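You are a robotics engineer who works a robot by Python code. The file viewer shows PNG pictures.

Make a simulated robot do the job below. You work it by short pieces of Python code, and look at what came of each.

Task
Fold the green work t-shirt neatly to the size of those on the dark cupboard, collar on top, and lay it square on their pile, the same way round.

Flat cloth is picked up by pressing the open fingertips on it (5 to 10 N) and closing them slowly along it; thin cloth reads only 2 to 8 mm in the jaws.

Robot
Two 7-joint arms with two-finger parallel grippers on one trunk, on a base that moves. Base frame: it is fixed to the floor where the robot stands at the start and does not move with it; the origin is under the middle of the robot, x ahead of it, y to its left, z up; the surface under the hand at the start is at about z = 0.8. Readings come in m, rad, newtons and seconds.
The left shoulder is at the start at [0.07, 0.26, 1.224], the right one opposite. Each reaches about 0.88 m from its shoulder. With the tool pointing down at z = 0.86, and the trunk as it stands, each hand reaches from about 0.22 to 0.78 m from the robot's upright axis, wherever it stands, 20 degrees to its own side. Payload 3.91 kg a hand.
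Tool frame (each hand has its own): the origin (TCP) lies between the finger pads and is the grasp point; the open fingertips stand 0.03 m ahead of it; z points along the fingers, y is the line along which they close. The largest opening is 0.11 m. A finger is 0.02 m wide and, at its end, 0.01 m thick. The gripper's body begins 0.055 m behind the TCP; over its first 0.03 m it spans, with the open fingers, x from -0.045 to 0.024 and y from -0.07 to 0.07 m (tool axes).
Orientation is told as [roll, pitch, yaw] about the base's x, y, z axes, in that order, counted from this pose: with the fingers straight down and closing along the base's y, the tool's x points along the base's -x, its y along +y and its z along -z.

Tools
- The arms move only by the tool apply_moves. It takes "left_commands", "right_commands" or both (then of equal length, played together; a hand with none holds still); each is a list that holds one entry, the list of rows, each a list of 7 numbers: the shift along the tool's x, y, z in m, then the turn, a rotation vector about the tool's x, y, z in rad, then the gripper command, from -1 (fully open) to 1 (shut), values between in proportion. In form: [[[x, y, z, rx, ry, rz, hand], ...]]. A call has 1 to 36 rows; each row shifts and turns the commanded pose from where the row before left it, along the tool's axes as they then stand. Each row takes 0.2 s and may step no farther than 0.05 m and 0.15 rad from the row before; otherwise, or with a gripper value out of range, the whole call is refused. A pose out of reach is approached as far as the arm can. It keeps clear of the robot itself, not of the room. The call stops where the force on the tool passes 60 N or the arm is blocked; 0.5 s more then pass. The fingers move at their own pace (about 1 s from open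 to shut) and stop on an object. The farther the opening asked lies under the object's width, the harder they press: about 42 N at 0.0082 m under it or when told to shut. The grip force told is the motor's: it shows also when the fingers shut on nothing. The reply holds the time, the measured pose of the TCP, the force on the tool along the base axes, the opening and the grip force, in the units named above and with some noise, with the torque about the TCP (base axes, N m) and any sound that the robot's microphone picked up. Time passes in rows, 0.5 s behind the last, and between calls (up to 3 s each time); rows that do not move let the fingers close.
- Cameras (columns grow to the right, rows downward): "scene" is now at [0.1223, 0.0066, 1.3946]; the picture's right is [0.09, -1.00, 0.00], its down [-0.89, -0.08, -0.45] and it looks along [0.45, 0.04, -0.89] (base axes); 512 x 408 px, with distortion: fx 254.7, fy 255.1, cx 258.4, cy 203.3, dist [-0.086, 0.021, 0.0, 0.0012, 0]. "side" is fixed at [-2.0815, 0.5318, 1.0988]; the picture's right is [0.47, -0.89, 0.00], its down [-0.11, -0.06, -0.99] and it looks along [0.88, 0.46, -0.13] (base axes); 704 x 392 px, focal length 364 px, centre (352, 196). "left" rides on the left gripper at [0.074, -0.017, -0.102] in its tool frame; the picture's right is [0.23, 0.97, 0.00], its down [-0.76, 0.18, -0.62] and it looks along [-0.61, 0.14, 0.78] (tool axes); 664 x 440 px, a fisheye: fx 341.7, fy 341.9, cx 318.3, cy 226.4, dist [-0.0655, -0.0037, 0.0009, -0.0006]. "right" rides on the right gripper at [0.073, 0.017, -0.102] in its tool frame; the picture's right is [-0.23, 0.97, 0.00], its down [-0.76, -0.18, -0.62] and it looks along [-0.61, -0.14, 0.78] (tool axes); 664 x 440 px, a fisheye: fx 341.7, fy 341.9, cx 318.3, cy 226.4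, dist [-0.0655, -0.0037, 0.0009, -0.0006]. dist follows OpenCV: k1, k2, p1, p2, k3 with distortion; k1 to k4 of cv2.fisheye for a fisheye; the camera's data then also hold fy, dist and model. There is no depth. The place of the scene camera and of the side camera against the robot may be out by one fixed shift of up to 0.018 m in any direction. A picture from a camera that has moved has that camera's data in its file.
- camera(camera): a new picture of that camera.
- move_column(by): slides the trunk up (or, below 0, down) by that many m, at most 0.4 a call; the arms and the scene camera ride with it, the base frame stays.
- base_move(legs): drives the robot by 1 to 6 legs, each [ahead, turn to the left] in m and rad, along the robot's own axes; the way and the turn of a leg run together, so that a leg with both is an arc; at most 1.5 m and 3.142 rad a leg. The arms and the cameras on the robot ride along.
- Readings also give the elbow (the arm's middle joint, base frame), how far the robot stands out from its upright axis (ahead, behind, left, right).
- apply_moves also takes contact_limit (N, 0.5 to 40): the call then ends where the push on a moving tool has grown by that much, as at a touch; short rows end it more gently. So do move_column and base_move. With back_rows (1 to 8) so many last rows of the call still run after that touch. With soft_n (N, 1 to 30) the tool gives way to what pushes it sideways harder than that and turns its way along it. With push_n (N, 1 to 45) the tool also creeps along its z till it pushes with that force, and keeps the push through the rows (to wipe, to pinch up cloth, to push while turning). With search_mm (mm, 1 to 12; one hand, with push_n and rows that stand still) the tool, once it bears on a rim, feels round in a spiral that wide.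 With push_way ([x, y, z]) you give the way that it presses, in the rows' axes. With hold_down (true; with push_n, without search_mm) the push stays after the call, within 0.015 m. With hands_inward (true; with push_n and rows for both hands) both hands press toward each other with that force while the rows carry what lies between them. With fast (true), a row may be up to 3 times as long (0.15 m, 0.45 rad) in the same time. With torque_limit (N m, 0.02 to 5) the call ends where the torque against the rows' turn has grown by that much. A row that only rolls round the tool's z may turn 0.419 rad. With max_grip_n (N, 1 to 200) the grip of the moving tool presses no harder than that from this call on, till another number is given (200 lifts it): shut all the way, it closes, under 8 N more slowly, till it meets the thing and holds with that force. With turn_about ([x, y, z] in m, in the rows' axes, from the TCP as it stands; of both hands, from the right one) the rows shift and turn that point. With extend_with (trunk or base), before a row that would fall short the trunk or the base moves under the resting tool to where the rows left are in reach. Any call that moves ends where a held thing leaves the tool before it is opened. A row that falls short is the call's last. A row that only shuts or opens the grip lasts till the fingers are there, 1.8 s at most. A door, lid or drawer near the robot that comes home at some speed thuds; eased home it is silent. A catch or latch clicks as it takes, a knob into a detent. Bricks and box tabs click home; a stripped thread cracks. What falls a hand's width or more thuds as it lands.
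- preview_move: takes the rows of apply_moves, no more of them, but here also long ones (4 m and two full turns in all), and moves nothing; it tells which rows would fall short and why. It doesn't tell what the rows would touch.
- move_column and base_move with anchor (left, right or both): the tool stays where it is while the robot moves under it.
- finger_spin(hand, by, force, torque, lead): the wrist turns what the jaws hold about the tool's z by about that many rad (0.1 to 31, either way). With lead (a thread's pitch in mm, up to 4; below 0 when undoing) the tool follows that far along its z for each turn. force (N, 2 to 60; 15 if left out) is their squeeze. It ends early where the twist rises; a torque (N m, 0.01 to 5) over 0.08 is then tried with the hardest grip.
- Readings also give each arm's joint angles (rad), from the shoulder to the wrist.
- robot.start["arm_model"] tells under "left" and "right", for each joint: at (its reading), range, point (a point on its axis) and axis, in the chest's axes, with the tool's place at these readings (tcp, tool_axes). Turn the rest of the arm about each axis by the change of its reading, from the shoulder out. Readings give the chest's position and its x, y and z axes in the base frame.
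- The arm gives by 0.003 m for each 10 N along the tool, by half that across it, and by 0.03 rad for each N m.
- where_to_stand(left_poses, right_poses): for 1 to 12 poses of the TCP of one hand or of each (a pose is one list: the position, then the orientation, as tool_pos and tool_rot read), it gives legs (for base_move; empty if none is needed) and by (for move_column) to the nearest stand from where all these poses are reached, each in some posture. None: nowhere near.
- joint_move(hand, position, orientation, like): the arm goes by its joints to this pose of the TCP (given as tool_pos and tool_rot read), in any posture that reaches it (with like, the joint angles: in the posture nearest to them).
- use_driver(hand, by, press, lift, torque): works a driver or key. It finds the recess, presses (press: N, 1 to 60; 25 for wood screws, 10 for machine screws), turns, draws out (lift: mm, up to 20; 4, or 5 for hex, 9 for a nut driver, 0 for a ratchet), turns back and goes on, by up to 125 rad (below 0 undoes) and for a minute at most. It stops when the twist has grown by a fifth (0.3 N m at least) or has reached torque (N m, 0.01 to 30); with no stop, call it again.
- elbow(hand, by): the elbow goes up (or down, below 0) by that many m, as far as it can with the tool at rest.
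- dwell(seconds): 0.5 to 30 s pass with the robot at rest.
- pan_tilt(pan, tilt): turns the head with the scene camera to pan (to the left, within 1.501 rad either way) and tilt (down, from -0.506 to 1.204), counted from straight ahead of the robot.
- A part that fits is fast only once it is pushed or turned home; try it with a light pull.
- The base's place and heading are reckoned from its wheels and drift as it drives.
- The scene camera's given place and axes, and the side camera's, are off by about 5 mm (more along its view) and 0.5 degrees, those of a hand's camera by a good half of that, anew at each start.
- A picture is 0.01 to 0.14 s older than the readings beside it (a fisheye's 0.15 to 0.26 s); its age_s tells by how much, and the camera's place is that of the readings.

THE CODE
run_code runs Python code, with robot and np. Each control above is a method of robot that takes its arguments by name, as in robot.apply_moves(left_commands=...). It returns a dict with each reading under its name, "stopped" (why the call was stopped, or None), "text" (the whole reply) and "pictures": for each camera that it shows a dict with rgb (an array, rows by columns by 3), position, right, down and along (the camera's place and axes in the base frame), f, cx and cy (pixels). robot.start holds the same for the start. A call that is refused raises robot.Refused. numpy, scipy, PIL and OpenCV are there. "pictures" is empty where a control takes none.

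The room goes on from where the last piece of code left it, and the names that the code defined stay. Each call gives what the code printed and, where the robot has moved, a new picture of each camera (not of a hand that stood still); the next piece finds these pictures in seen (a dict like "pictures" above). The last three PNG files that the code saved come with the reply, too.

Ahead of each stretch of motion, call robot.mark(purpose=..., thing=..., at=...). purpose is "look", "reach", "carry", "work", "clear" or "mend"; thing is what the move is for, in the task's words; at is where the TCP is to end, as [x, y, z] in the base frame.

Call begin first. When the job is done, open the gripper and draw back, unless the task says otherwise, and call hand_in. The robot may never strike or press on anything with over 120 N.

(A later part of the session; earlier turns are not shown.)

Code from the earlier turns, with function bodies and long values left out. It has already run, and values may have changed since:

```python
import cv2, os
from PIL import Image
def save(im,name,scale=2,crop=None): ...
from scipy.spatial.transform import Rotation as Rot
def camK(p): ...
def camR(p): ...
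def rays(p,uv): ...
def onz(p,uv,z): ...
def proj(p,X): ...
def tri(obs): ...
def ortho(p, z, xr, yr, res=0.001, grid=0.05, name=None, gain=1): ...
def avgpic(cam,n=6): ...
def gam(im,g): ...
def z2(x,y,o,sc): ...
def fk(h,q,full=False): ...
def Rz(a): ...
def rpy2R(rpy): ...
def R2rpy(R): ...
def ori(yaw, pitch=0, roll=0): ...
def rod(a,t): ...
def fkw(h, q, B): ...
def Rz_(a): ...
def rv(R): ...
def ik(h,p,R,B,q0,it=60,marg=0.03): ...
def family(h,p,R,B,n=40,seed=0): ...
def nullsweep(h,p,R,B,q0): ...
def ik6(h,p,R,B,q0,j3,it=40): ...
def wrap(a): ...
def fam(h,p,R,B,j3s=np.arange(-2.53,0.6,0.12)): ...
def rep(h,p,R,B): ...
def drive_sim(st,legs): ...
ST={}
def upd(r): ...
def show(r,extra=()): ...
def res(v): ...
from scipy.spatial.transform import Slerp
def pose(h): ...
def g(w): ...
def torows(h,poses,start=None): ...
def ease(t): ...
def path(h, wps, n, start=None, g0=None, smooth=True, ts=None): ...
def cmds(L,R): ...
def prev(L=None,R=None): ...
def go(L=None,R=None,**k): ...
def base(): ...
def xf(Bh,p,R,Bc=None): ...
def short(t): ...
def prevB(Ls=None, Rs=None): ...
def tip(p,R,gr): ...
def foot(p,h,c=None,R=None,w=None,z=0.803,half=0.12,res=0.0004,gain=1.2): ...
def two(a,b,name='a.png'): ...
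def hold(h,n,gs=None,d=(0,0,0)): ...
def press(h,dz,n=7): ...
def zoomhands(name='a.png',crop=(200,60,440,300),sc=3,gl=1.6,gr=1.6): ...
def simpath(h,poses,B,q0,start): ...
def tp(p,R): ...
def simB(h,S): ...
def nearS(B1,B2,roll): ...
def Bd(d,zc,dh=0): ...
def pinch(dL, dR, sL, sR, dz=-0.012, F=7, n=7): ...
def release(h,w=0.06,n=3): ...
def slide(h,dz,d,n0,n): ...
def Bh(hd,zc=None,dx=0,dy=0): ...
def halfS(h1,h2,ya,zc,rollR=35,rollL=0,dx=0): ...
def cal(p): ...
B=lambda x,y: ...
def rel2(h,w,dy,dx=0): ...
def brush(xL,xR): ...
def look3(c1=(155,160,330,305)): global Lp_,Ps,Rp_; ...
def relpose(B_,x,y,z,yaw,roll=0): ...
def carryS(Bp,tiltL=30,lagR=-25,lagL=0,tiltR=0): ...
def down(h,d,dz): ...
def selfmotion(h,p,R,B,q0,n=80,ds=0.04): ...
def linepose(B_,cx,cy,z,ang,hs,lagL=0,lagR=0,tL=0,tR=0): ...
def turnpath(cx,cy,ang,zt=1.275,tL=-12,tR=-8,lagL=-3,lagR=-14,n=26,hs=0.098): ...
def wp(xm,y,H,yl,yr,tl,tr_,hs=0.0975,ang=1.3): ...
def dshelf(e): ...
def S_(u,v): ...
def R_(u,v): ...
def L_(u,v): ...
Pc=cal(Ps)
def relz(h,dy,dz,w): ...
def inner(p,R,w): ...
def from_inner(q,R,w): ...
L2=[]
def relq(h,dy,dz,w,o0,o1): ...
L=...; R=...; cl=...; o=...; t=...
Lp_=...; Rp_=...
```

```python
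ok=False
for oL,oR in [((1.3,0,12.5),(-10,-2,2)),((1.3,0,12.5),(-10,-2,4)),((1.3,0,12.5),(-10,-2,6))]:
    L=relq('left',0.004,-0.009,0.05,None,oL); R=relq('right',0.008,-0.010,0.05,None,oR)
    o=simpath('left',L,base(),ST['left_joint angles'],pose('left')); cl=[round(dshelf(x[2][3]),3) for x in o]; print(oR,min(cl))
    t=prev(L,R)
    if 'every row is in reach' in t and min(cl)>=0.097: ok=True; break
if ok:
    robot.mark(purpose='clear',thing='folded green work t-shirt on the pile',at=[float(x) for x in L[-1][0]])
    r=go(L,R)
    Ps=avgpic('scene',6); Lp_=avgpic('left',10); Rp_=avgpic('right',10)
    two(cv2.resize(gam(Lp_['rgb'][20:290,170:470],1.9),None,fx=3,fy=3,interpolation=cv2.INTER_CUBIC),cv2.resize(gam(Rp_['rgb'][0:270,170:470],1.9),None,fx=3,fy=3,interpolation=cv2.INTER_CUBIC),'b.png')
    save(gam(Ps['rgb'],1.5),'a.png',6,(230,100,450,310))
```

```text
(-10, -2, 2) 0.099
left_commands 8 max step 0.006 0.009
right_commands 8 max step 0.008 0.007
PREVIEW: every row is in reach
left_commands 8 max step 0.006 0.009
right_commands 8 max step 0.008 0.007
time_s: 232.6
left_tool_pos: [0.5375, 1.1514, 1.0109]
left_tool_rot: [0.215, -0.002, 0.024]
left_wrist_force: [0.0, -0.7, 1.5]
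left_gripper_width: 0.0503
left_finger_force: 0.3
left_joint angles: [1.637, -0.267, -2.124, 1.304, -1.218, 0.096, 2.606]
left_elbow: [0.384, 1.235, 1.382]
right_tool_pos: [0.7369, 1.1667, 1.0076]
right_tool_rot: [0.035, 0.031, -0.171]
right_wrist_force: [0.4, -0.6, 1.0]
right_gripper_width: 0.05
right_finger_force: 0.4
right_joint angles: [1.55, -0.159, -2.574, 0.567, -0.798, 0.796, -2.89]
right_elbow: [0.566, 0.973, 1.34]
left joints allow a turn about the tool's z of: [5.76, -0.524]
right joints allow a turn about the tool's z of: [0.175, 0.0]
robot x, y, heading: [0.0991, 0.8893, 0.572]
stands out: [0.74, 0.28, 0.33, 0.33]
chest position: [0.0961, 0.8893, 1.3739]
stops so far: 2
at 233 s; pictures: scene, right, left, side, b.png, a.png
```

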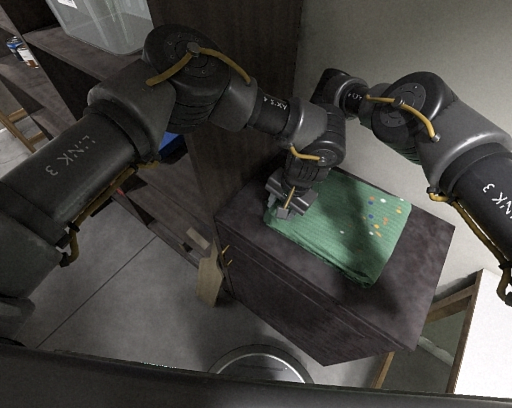

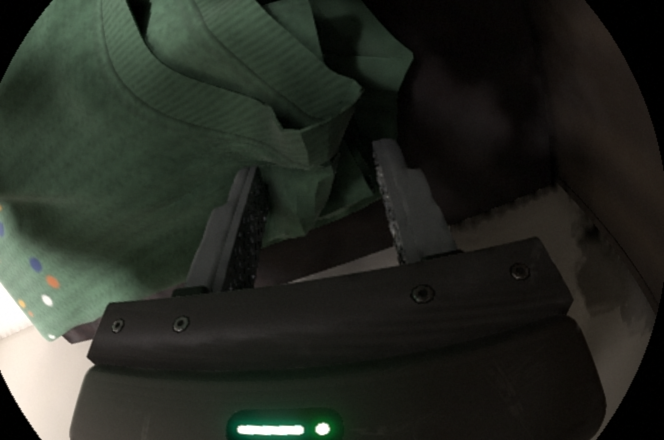

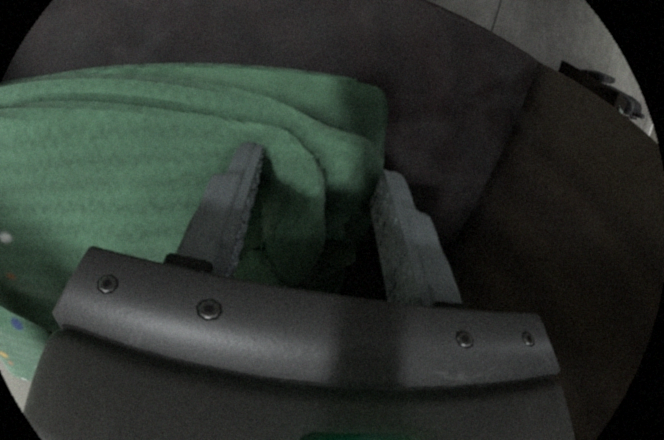

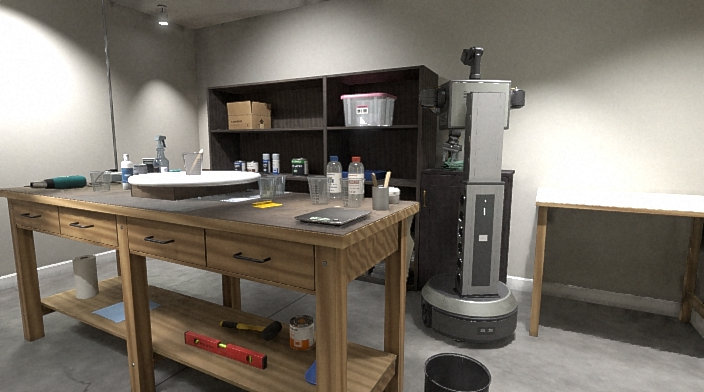

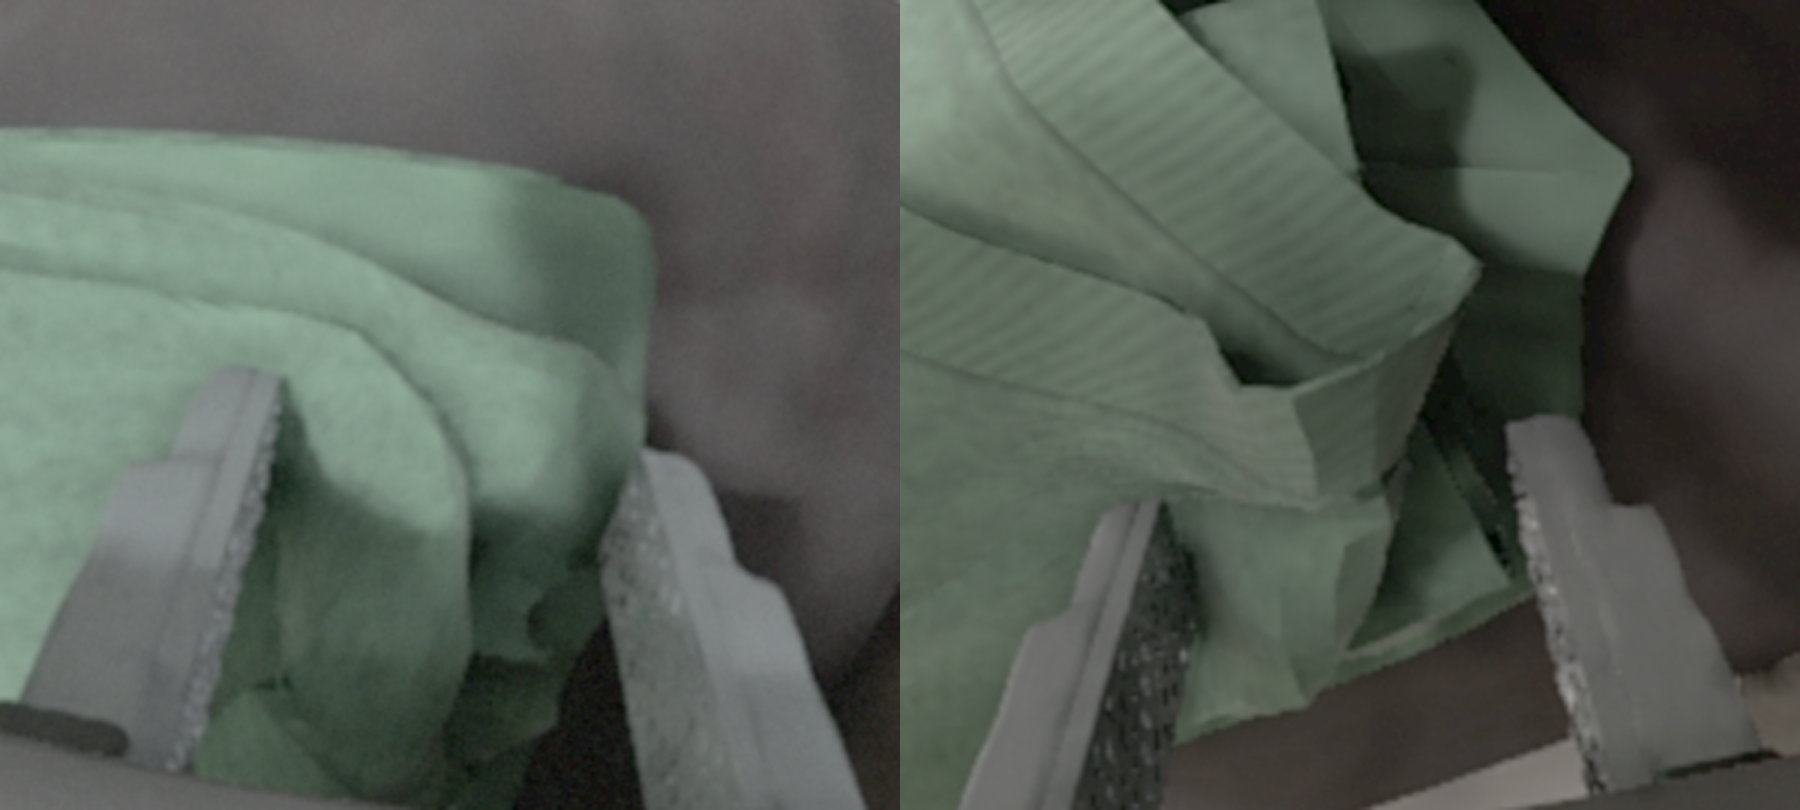

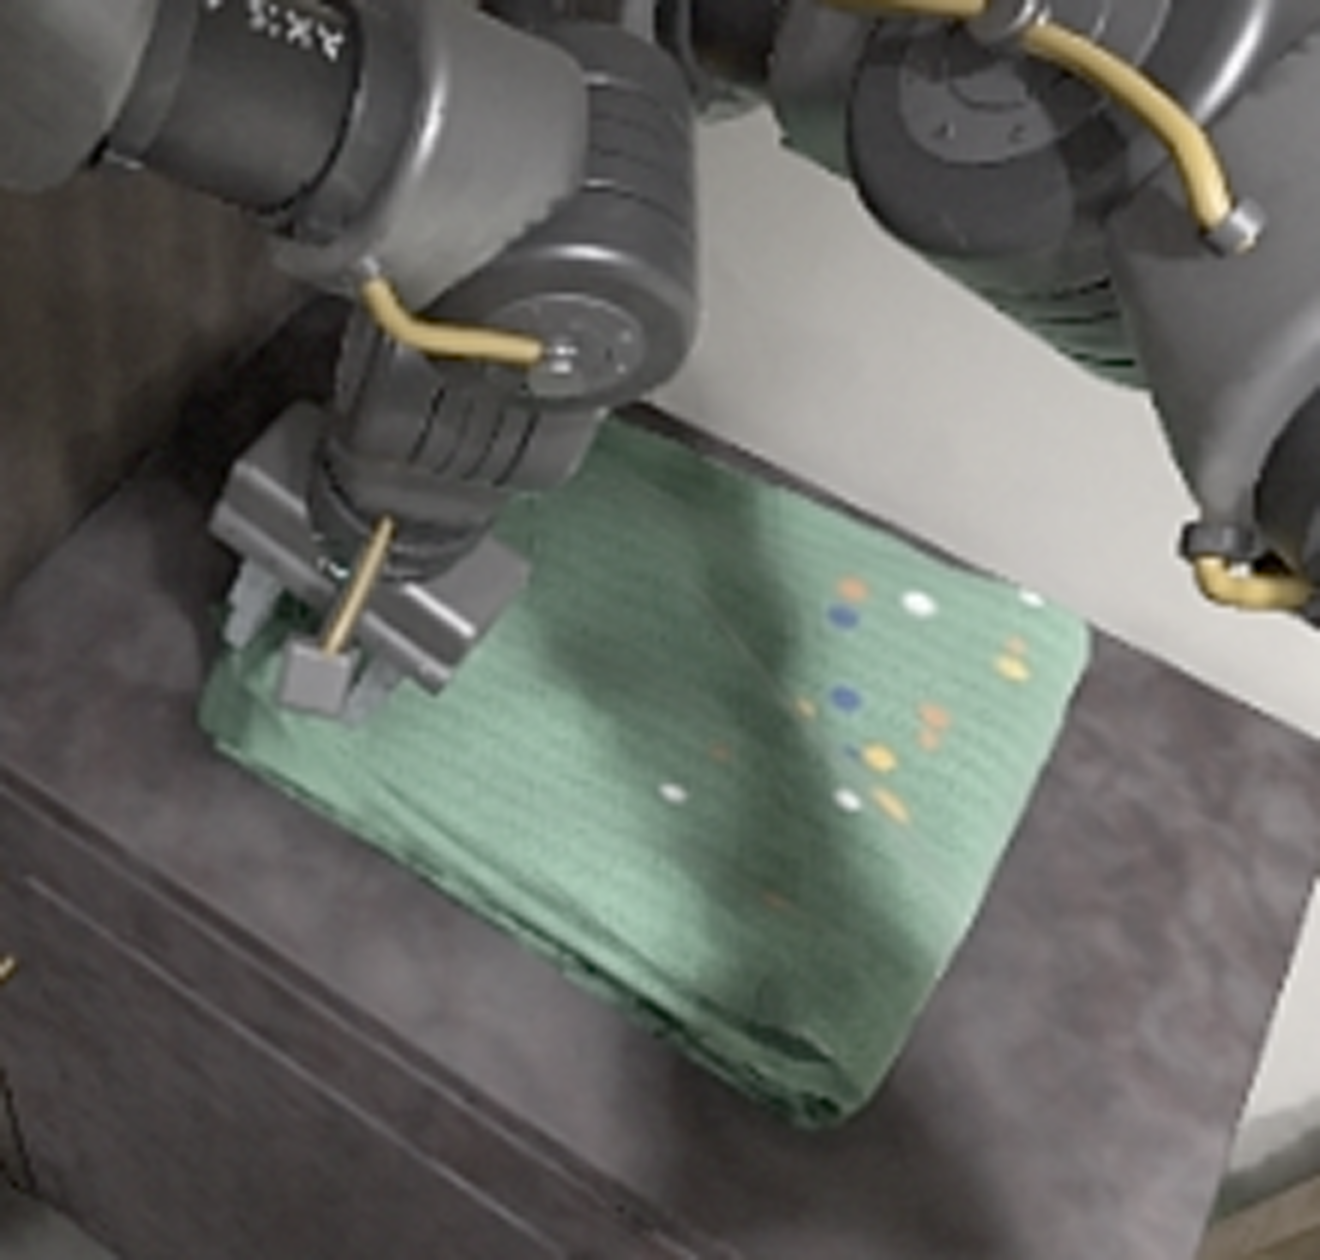

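```python
Ps=avgpic('scene',10); Lp_=avgpic('left',10); Rp_=avgpic('right',10); Pc=cal(Ps)
save(gam(Rp_['rgb'],1.7),'a.png',5,(0,150,260,360))
save(gam(Ps['rgb'],1.5),'c.png',10,(320,170,425,295))
for h in('left','right'):
    p,R=pose(h); print(h,np.round(inner(p,R,0.05),4))
A=ortho(Lp_,0.972,(0.46,0.66),(0.95,1.27),res=0.0004,gain=2.0); C=ortho(Rp_,0.972,(0.62,0.82),(0.95,1.27),res=0.0004,gain=1.9)
Image.fromarray(np.vstack([C,A])).save('b.png')
```

```text
left [0.5381 1.1285 0.9752]
right [0.731  1.1384 0.9766]
at 237 s; pictures: a.png, c.png, b.png
```

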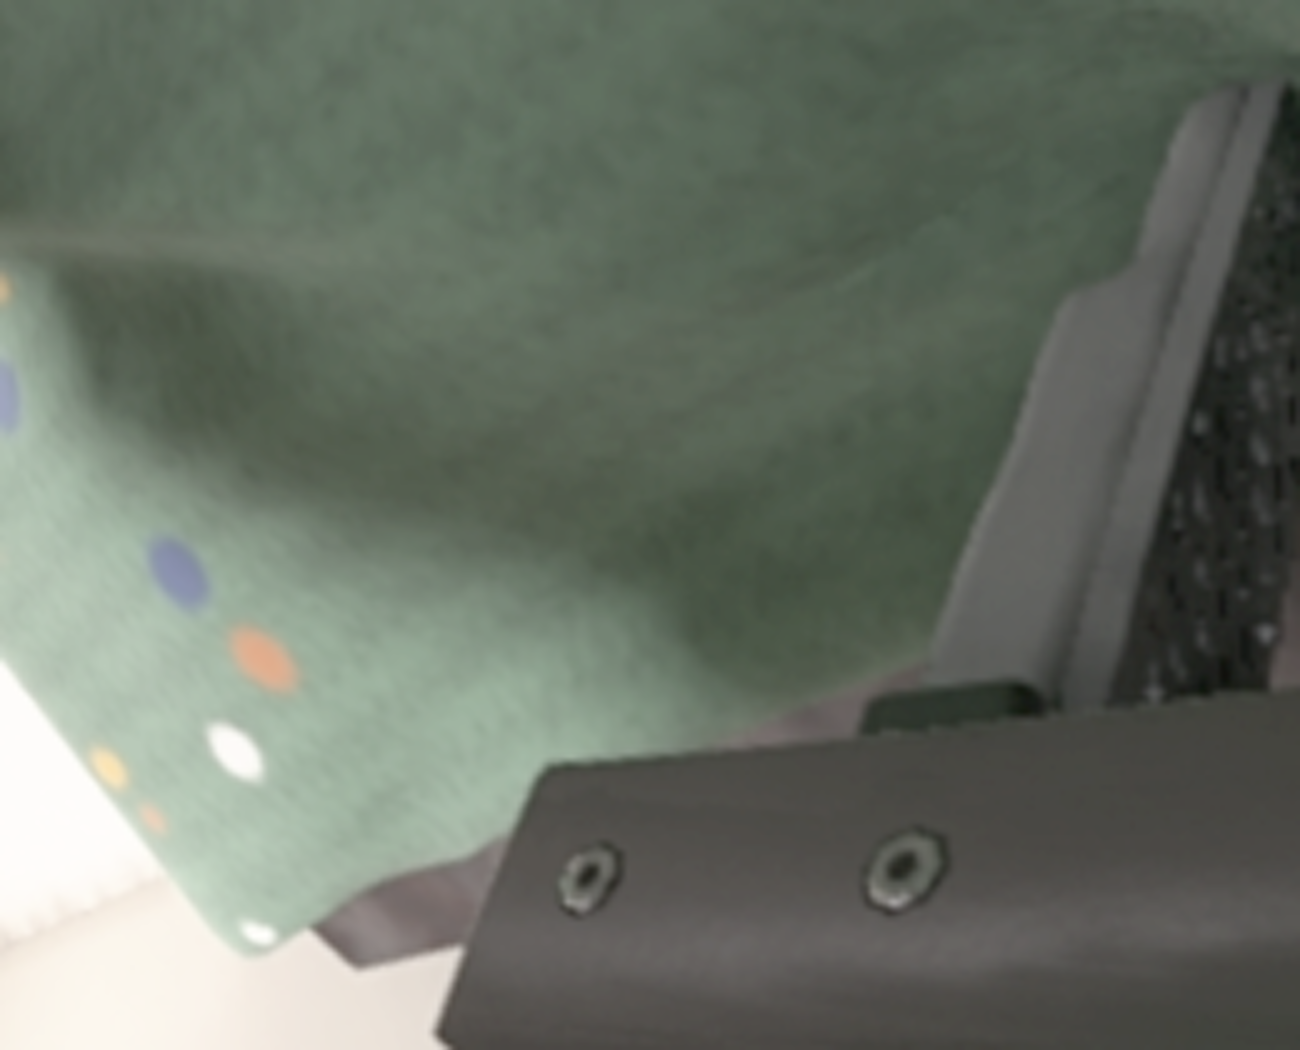

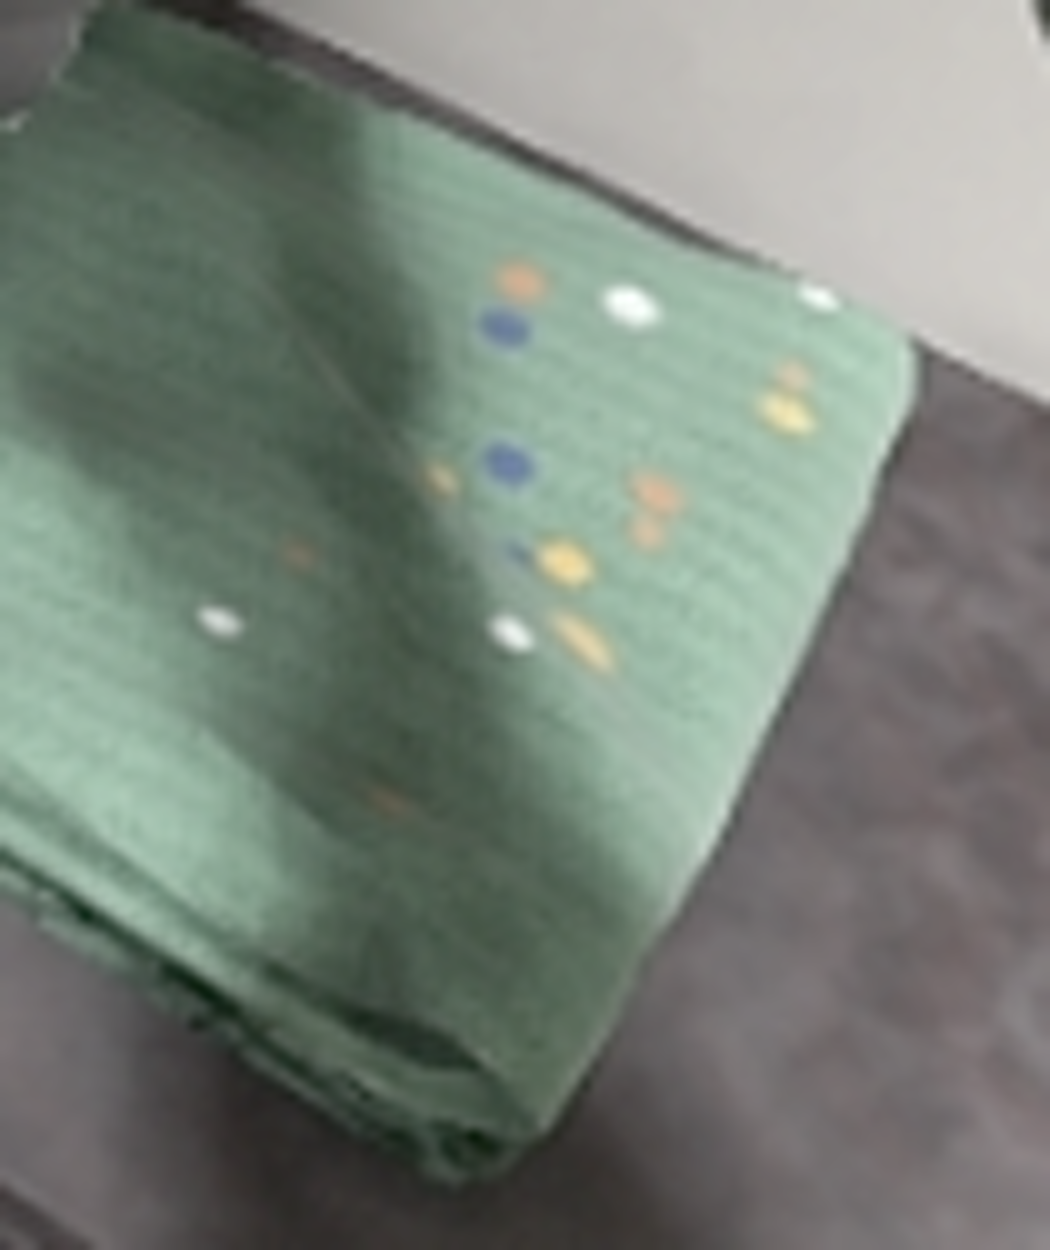

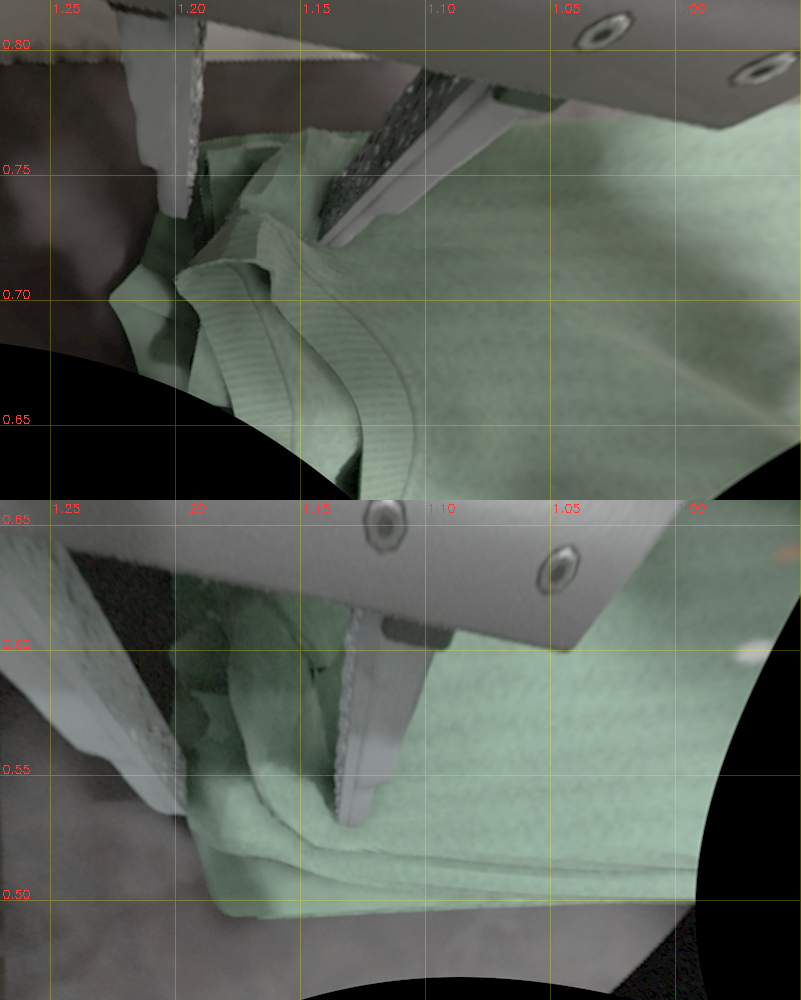

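```python
def ip(q,o,w): Q=ori(*o); return (from_inner(q,Q,w),Q,g(w))
WL=[ip((0.538,1.137,0.980),(1.3,0,15),0.05),ip((0.536,1.165,0.981),(1.3,0,22),0.05),ip((0.534,1.192,0.982),(1.3,0,29),0.05),ip((0.534,1.20,1.01),(1.3,0,31),0.05),
    ip((0.525,1.13,1.07),(1.3,0,22),0.065),ip((0.485,1.03,1.11),(1.3,0,8),0.08)]
WR=[ip((0.732,1.147,0.981),(-10,-2,4.5),0.05),ip((0.733,1.173,0.982),(-10,-2,11),0.05),ip((0.734,1.198,0.982),(-10,-2,18),0.05),ip((0.735,1.204,1.01),(-10,-2,20),0.05),
    ip((0.735,1.10,1.07),(-12,-1,12),0.065),ip((0.72,0.88,1.09),(-16,0,0),0.08)]
ts=[0,0.09,0.22,0.35,0.46,0.68,1]
L=path('left',WL,26,ts=ts); R=path('right',WR,26,ts=ts)
o=simpath('left',L,base(),ST['left_joint angles'],pose('left')); print([round(dshelf(x[2][3]),3) for x in o],np.round(o[-1][2][3],3))
print(np.round([inner(p,Q,(1-gr)*0.055) for p,Q,gr in L[:14]],3))
print(max((p-0.055*Q[:,2]+0.07*Q[:,1])[1] for p,Q,gr in L+R))
t=prev(L,R)
```

```text
[0.101, 0.102, 0.103, 0.106, 0.109, 0.111, 0.114, 0.116, 0.12, 0.124, 0.123, 0.124, 0.119, 0.117, 0.119, 0.12, 0.121, 0.12, 0.118, 0.117, 0.115, 0.114, 0.112, 0.111, 0.11, 0.108] [0.37  1.232 1.473]
[[0.538 1.13  0.977]
 [0.538 1.132 0.978]
 [0.538 1.135 0.98 ]
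 [0.538 1.14  0.98 ]
 [0.537 1.147 0.981]
 [0.537 1.157 0.981]
 [0.536 1.166 0.981]
 [0.535 1.176 0.981]
 [0.534 1.186 0.981]
 [0.534 1.193 0.982]
 [0.534 1.197 0.993]
 [0.534 1.2   1.008]
 [0.534 1.194 1.021]
 [0.532 1.18  1.036]]
1.2673751346038822
left_commands 26 max step 0.021 0.042
right_commands 26 max step 0.029 0.042
PREVIEW: every row is in reach
at 240 s; pictures: scene, side
```

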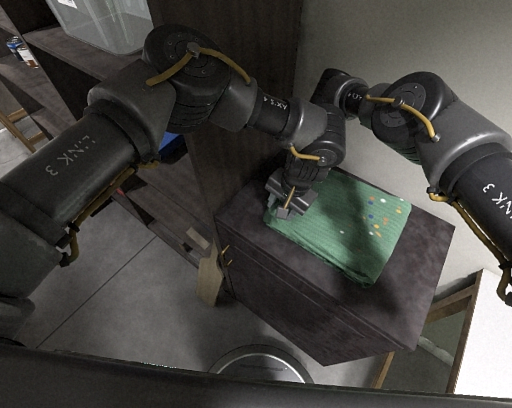

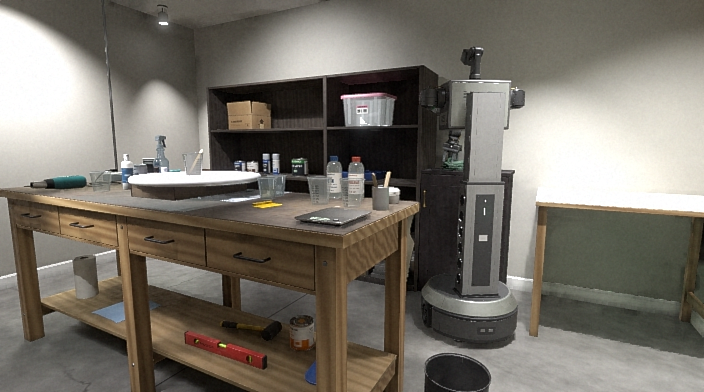

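```python
WL[3]=ip((0.534,1.203,1.025),(1.3,0,31),0.05); WL[4]=ip((0.525,1.13,1.08),(1.3,0,23),0.065); WL[5]=ip((0.475,1.01,1.115),(1.3,0,10),0.08)
WR[3]=ip((0.735,1.207,1.025),(-10,-2,20),0.05); WR[4]=ip((0.735,1.10,1.08),(-12,-1,12),0.065); WR[5]=ip((0.72,0.87,1.10),(-16,0,0),0.08)
ts=[0,0.09,0.22,0.35,0.48,0.68,1]
L=path('left',WL,24,ts=ts); R=path('right',WR,24,ts=ts)
o=simpath('left',L,base(),ST['left_joint angles'],pose('left')); cl=[round(dshelf(x[2][3]),3) for x in o]; print(cl)
t=prev(L,R)
if 'every row is in reach' in t and min(cl)>=0.1:
    robot.mark(purpose='work',thing='smooth the shoulders of the folded t-shirt, then lift off',at=[float(x) for x in L[-1][0]])
    r=go(L,R)
    Ps=avgpic('scene',10); Lp_=avgpic('left',10); Rp_=avgpic('right',10); Pc=cal(Ps)
    save(gam(Ps['rgb'],1.5),'a.png',6,(230,120,450,310))
    save(gam(Lp_['rgb'],1.9),'b.png',2.5,(60,0,664,330)); save(gam(Rp_['rgb'],1.6),'c.png',2.5,(60,0,664,330))
```

```text
[0.101, 0.102, 0.104, 0.107, 0.11, 0.112, 0.115, 0.119, 0.123, 0.122, 0.121, 0.118, 0.117, 0.12, 0.124, 0.126, 0.126, 0.127, 0.127, 0.126, 0.126, 0.126, 0.126, 0.126]
left_commands 24 max step 0.025 0.046
right_commands 24 max step 0.034 0.046
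PREVIEW: every row is in reach
left_commands 24 max step 0.025 0.046
right_commands 24 max step 0.034 0.046
time_s: 247.5
left_tool_pos: [0.4748, 1.0494, 1.151]
left_tool_rot: [0.178, 0.003, 0.019]
left_wrist_force: [0.0, -0.2, -0.1]
left_gripper_width: 0.0788
left_finger_force: 0.1
left_joint angles: [1.972, -0.325, -1.876, 1.693, -1.278, 0.309, 2.997]
left_elbow: [0.368, 1.197, 1.502]
right_tool_pos: [0.7322, 0.9135, 1.1283]
right_tool_rot: [0.002, 0.002, -0.283]
right_wrist_force: [0.3, 0.0, 0.6]
right_gripper_width: 0.0807
right_finger_force: 0.0
right_joint angles: [2.019, 0.597, -2.327, 1.709, -1.037, 0.3, -2.808]
right_elbow: [0.655, 0.709, 1.496]
left joints allow a turn about the tool's z of: [1.396, 0.0]
right joints allow a turn about the tool's z of: [5.934, -0.175]
robot x, y, heading: [0.0991, 0.8893, 0.572]
stands out: [0.61, 0.28, 0.33, 0.54]
chest position: [0.0965, 0.8896, 1.3737]
stops so far: 2
at 248 s; pictures: scene, right, left, side, a.png, b.png, c.png
```

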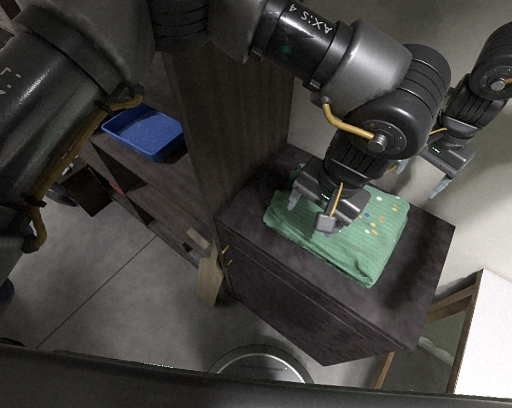

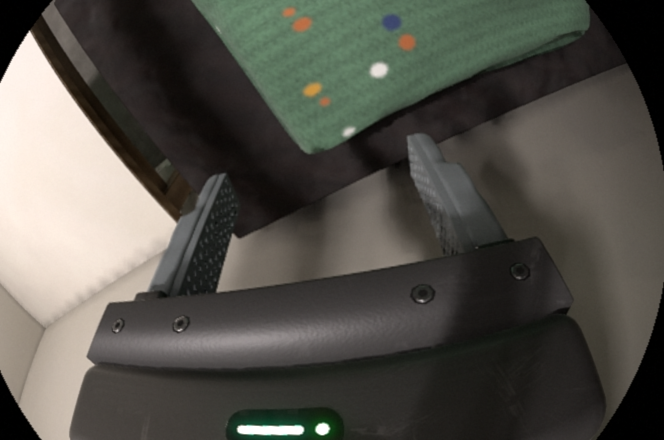

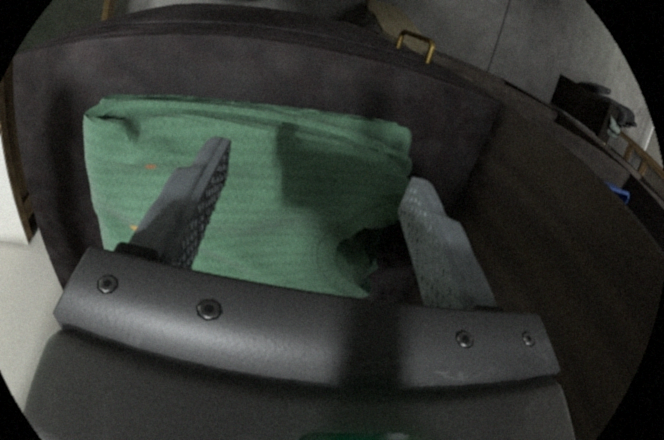

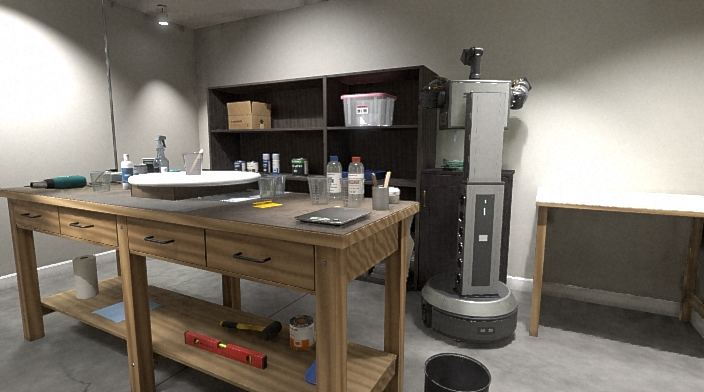

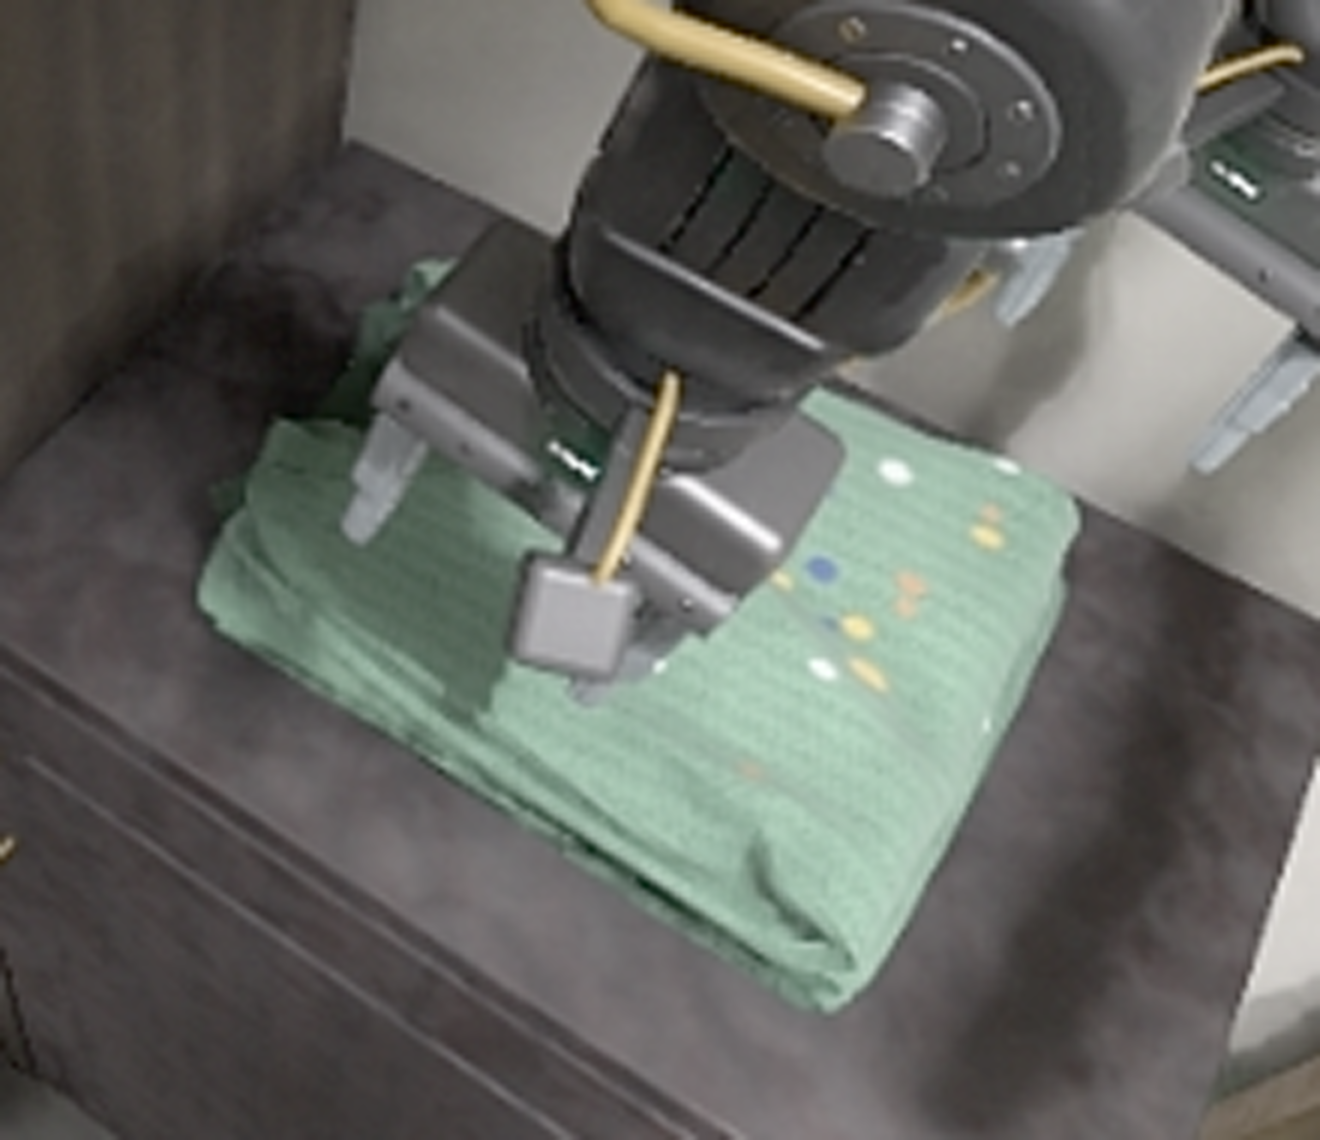

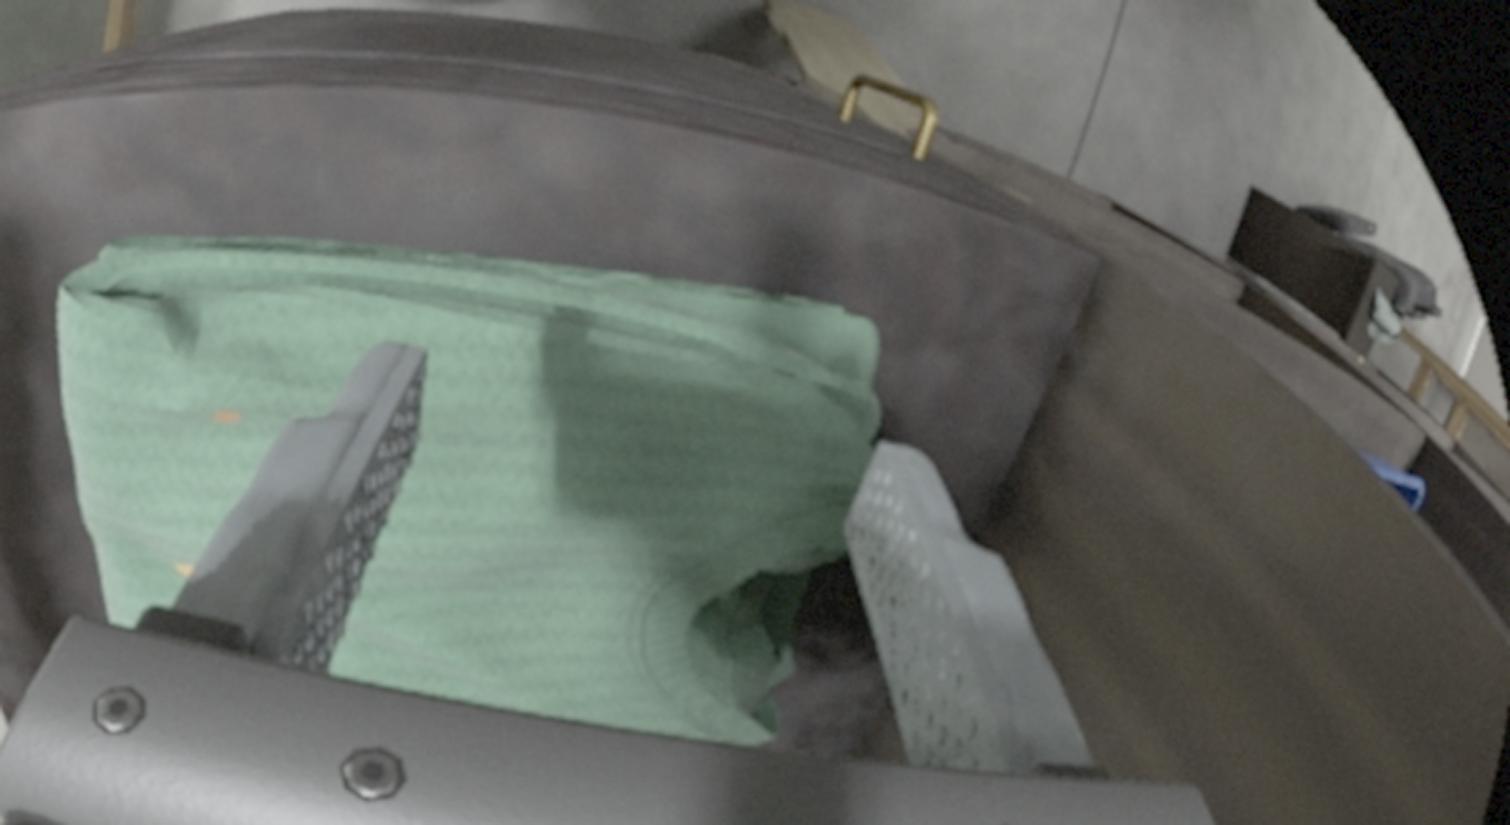

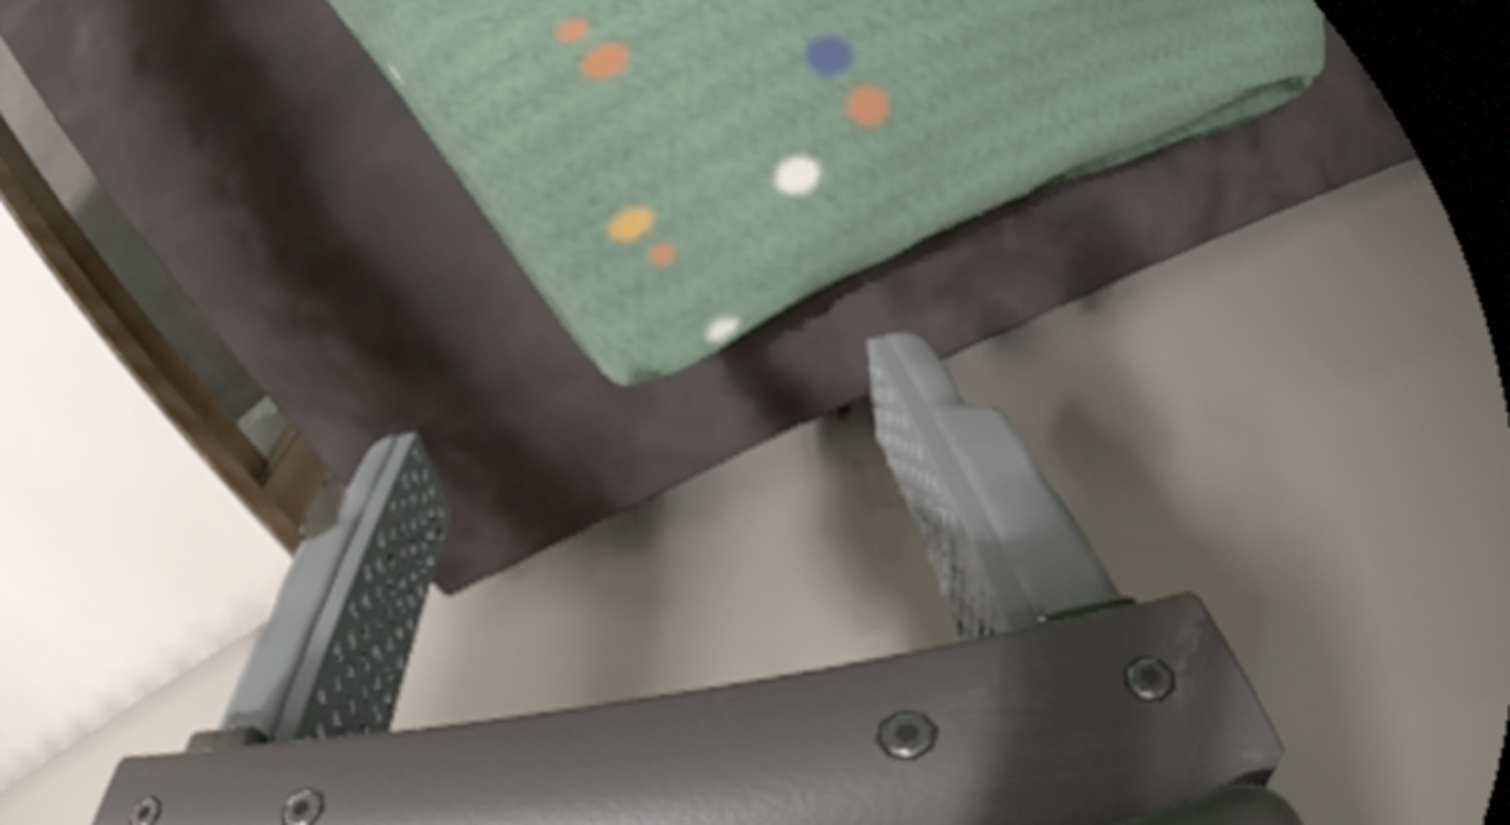

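```python
A=ortho(Lp_,0.985,(0.46,0.82),(0.83,1.27),res=0.0006,gain=2.2); C=ortho(Rp_,0.99,(0.46,0.82),(0.83,1.27),res=0.0006,gain=1.7); B_=ortho(Pc,0.985,(0.46,0.82),(0.83,1.27),res=0.0006,gain=1.5)
Image.fromarray(np.vstack([np.hstack([A,B_]),np.hstack([C,np.zeros_like(C)])])).save('a.png')
def S_(u,v): return (230+(u+0.5)/6-0.5,120+(v+0.5)/6-0.5)
def H_(u,v): return (60+(u+0.5)/2.5-0.5,(v+0.5)/2.5-0.5)
for nm,s,rr,ll in [('white corner',(1008,466),(722,329),None),('white big',(895,471),(797,175),None),('yellow',(987,537),(631,224),None),('pink',(911,584),(605,60),None),('or near',(751,770),None,(227,416)),('near nose',(855,965),None,(66,292)),('near collar tip',(277,420),None,(845,548))]:
    obs=[(Pc,S_(*s))]+([(Rp_,H_(*rr))] if rr else [])+([(Lp_,H_(*ll))] if ll else [])
    X,e=tri(obs); print(nm,np.round(X,3),e)
Lq=avgpic('left',16); save(gam(Lq['rgb'],2.4),'b.png',8,(280,110,430,310))
Sd=avgpic('side',16); save(gam(Sd['rgb'],1.5),'c.png',16,(425,140,485,185))
```

```text
white corner [0.757 0.925 1.008] [array([0.1, 0.1]), array([ 0.3, -0.2])]
white big [0.727 0.964 1.002] [array([0.2, 0.2]), array([ 1. , -0.3])]
yellow [0.719 0.917 1.002] [array([0.2, 0.1]), array([ 0.6, -0.4])]
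pink [0.674 0.935 1.002] [array([0.1, 0.1]), array([ 0.4, -0.2])]
or near [0.548 0.951 1.005] [array([-0.1,  0.1]), array([-0. ,  0.3])]
near nose [0.51  0.882 0.989] [array([ 0.2, -0.1]), array([ 0.3, -0.6])]
near collar tip [0.606 1.219 0.962] [array([ 0.7, -0.8]), array([ 0.6, -2.4])]
at 248 s; pictures: a.png, b.png, c.png
```

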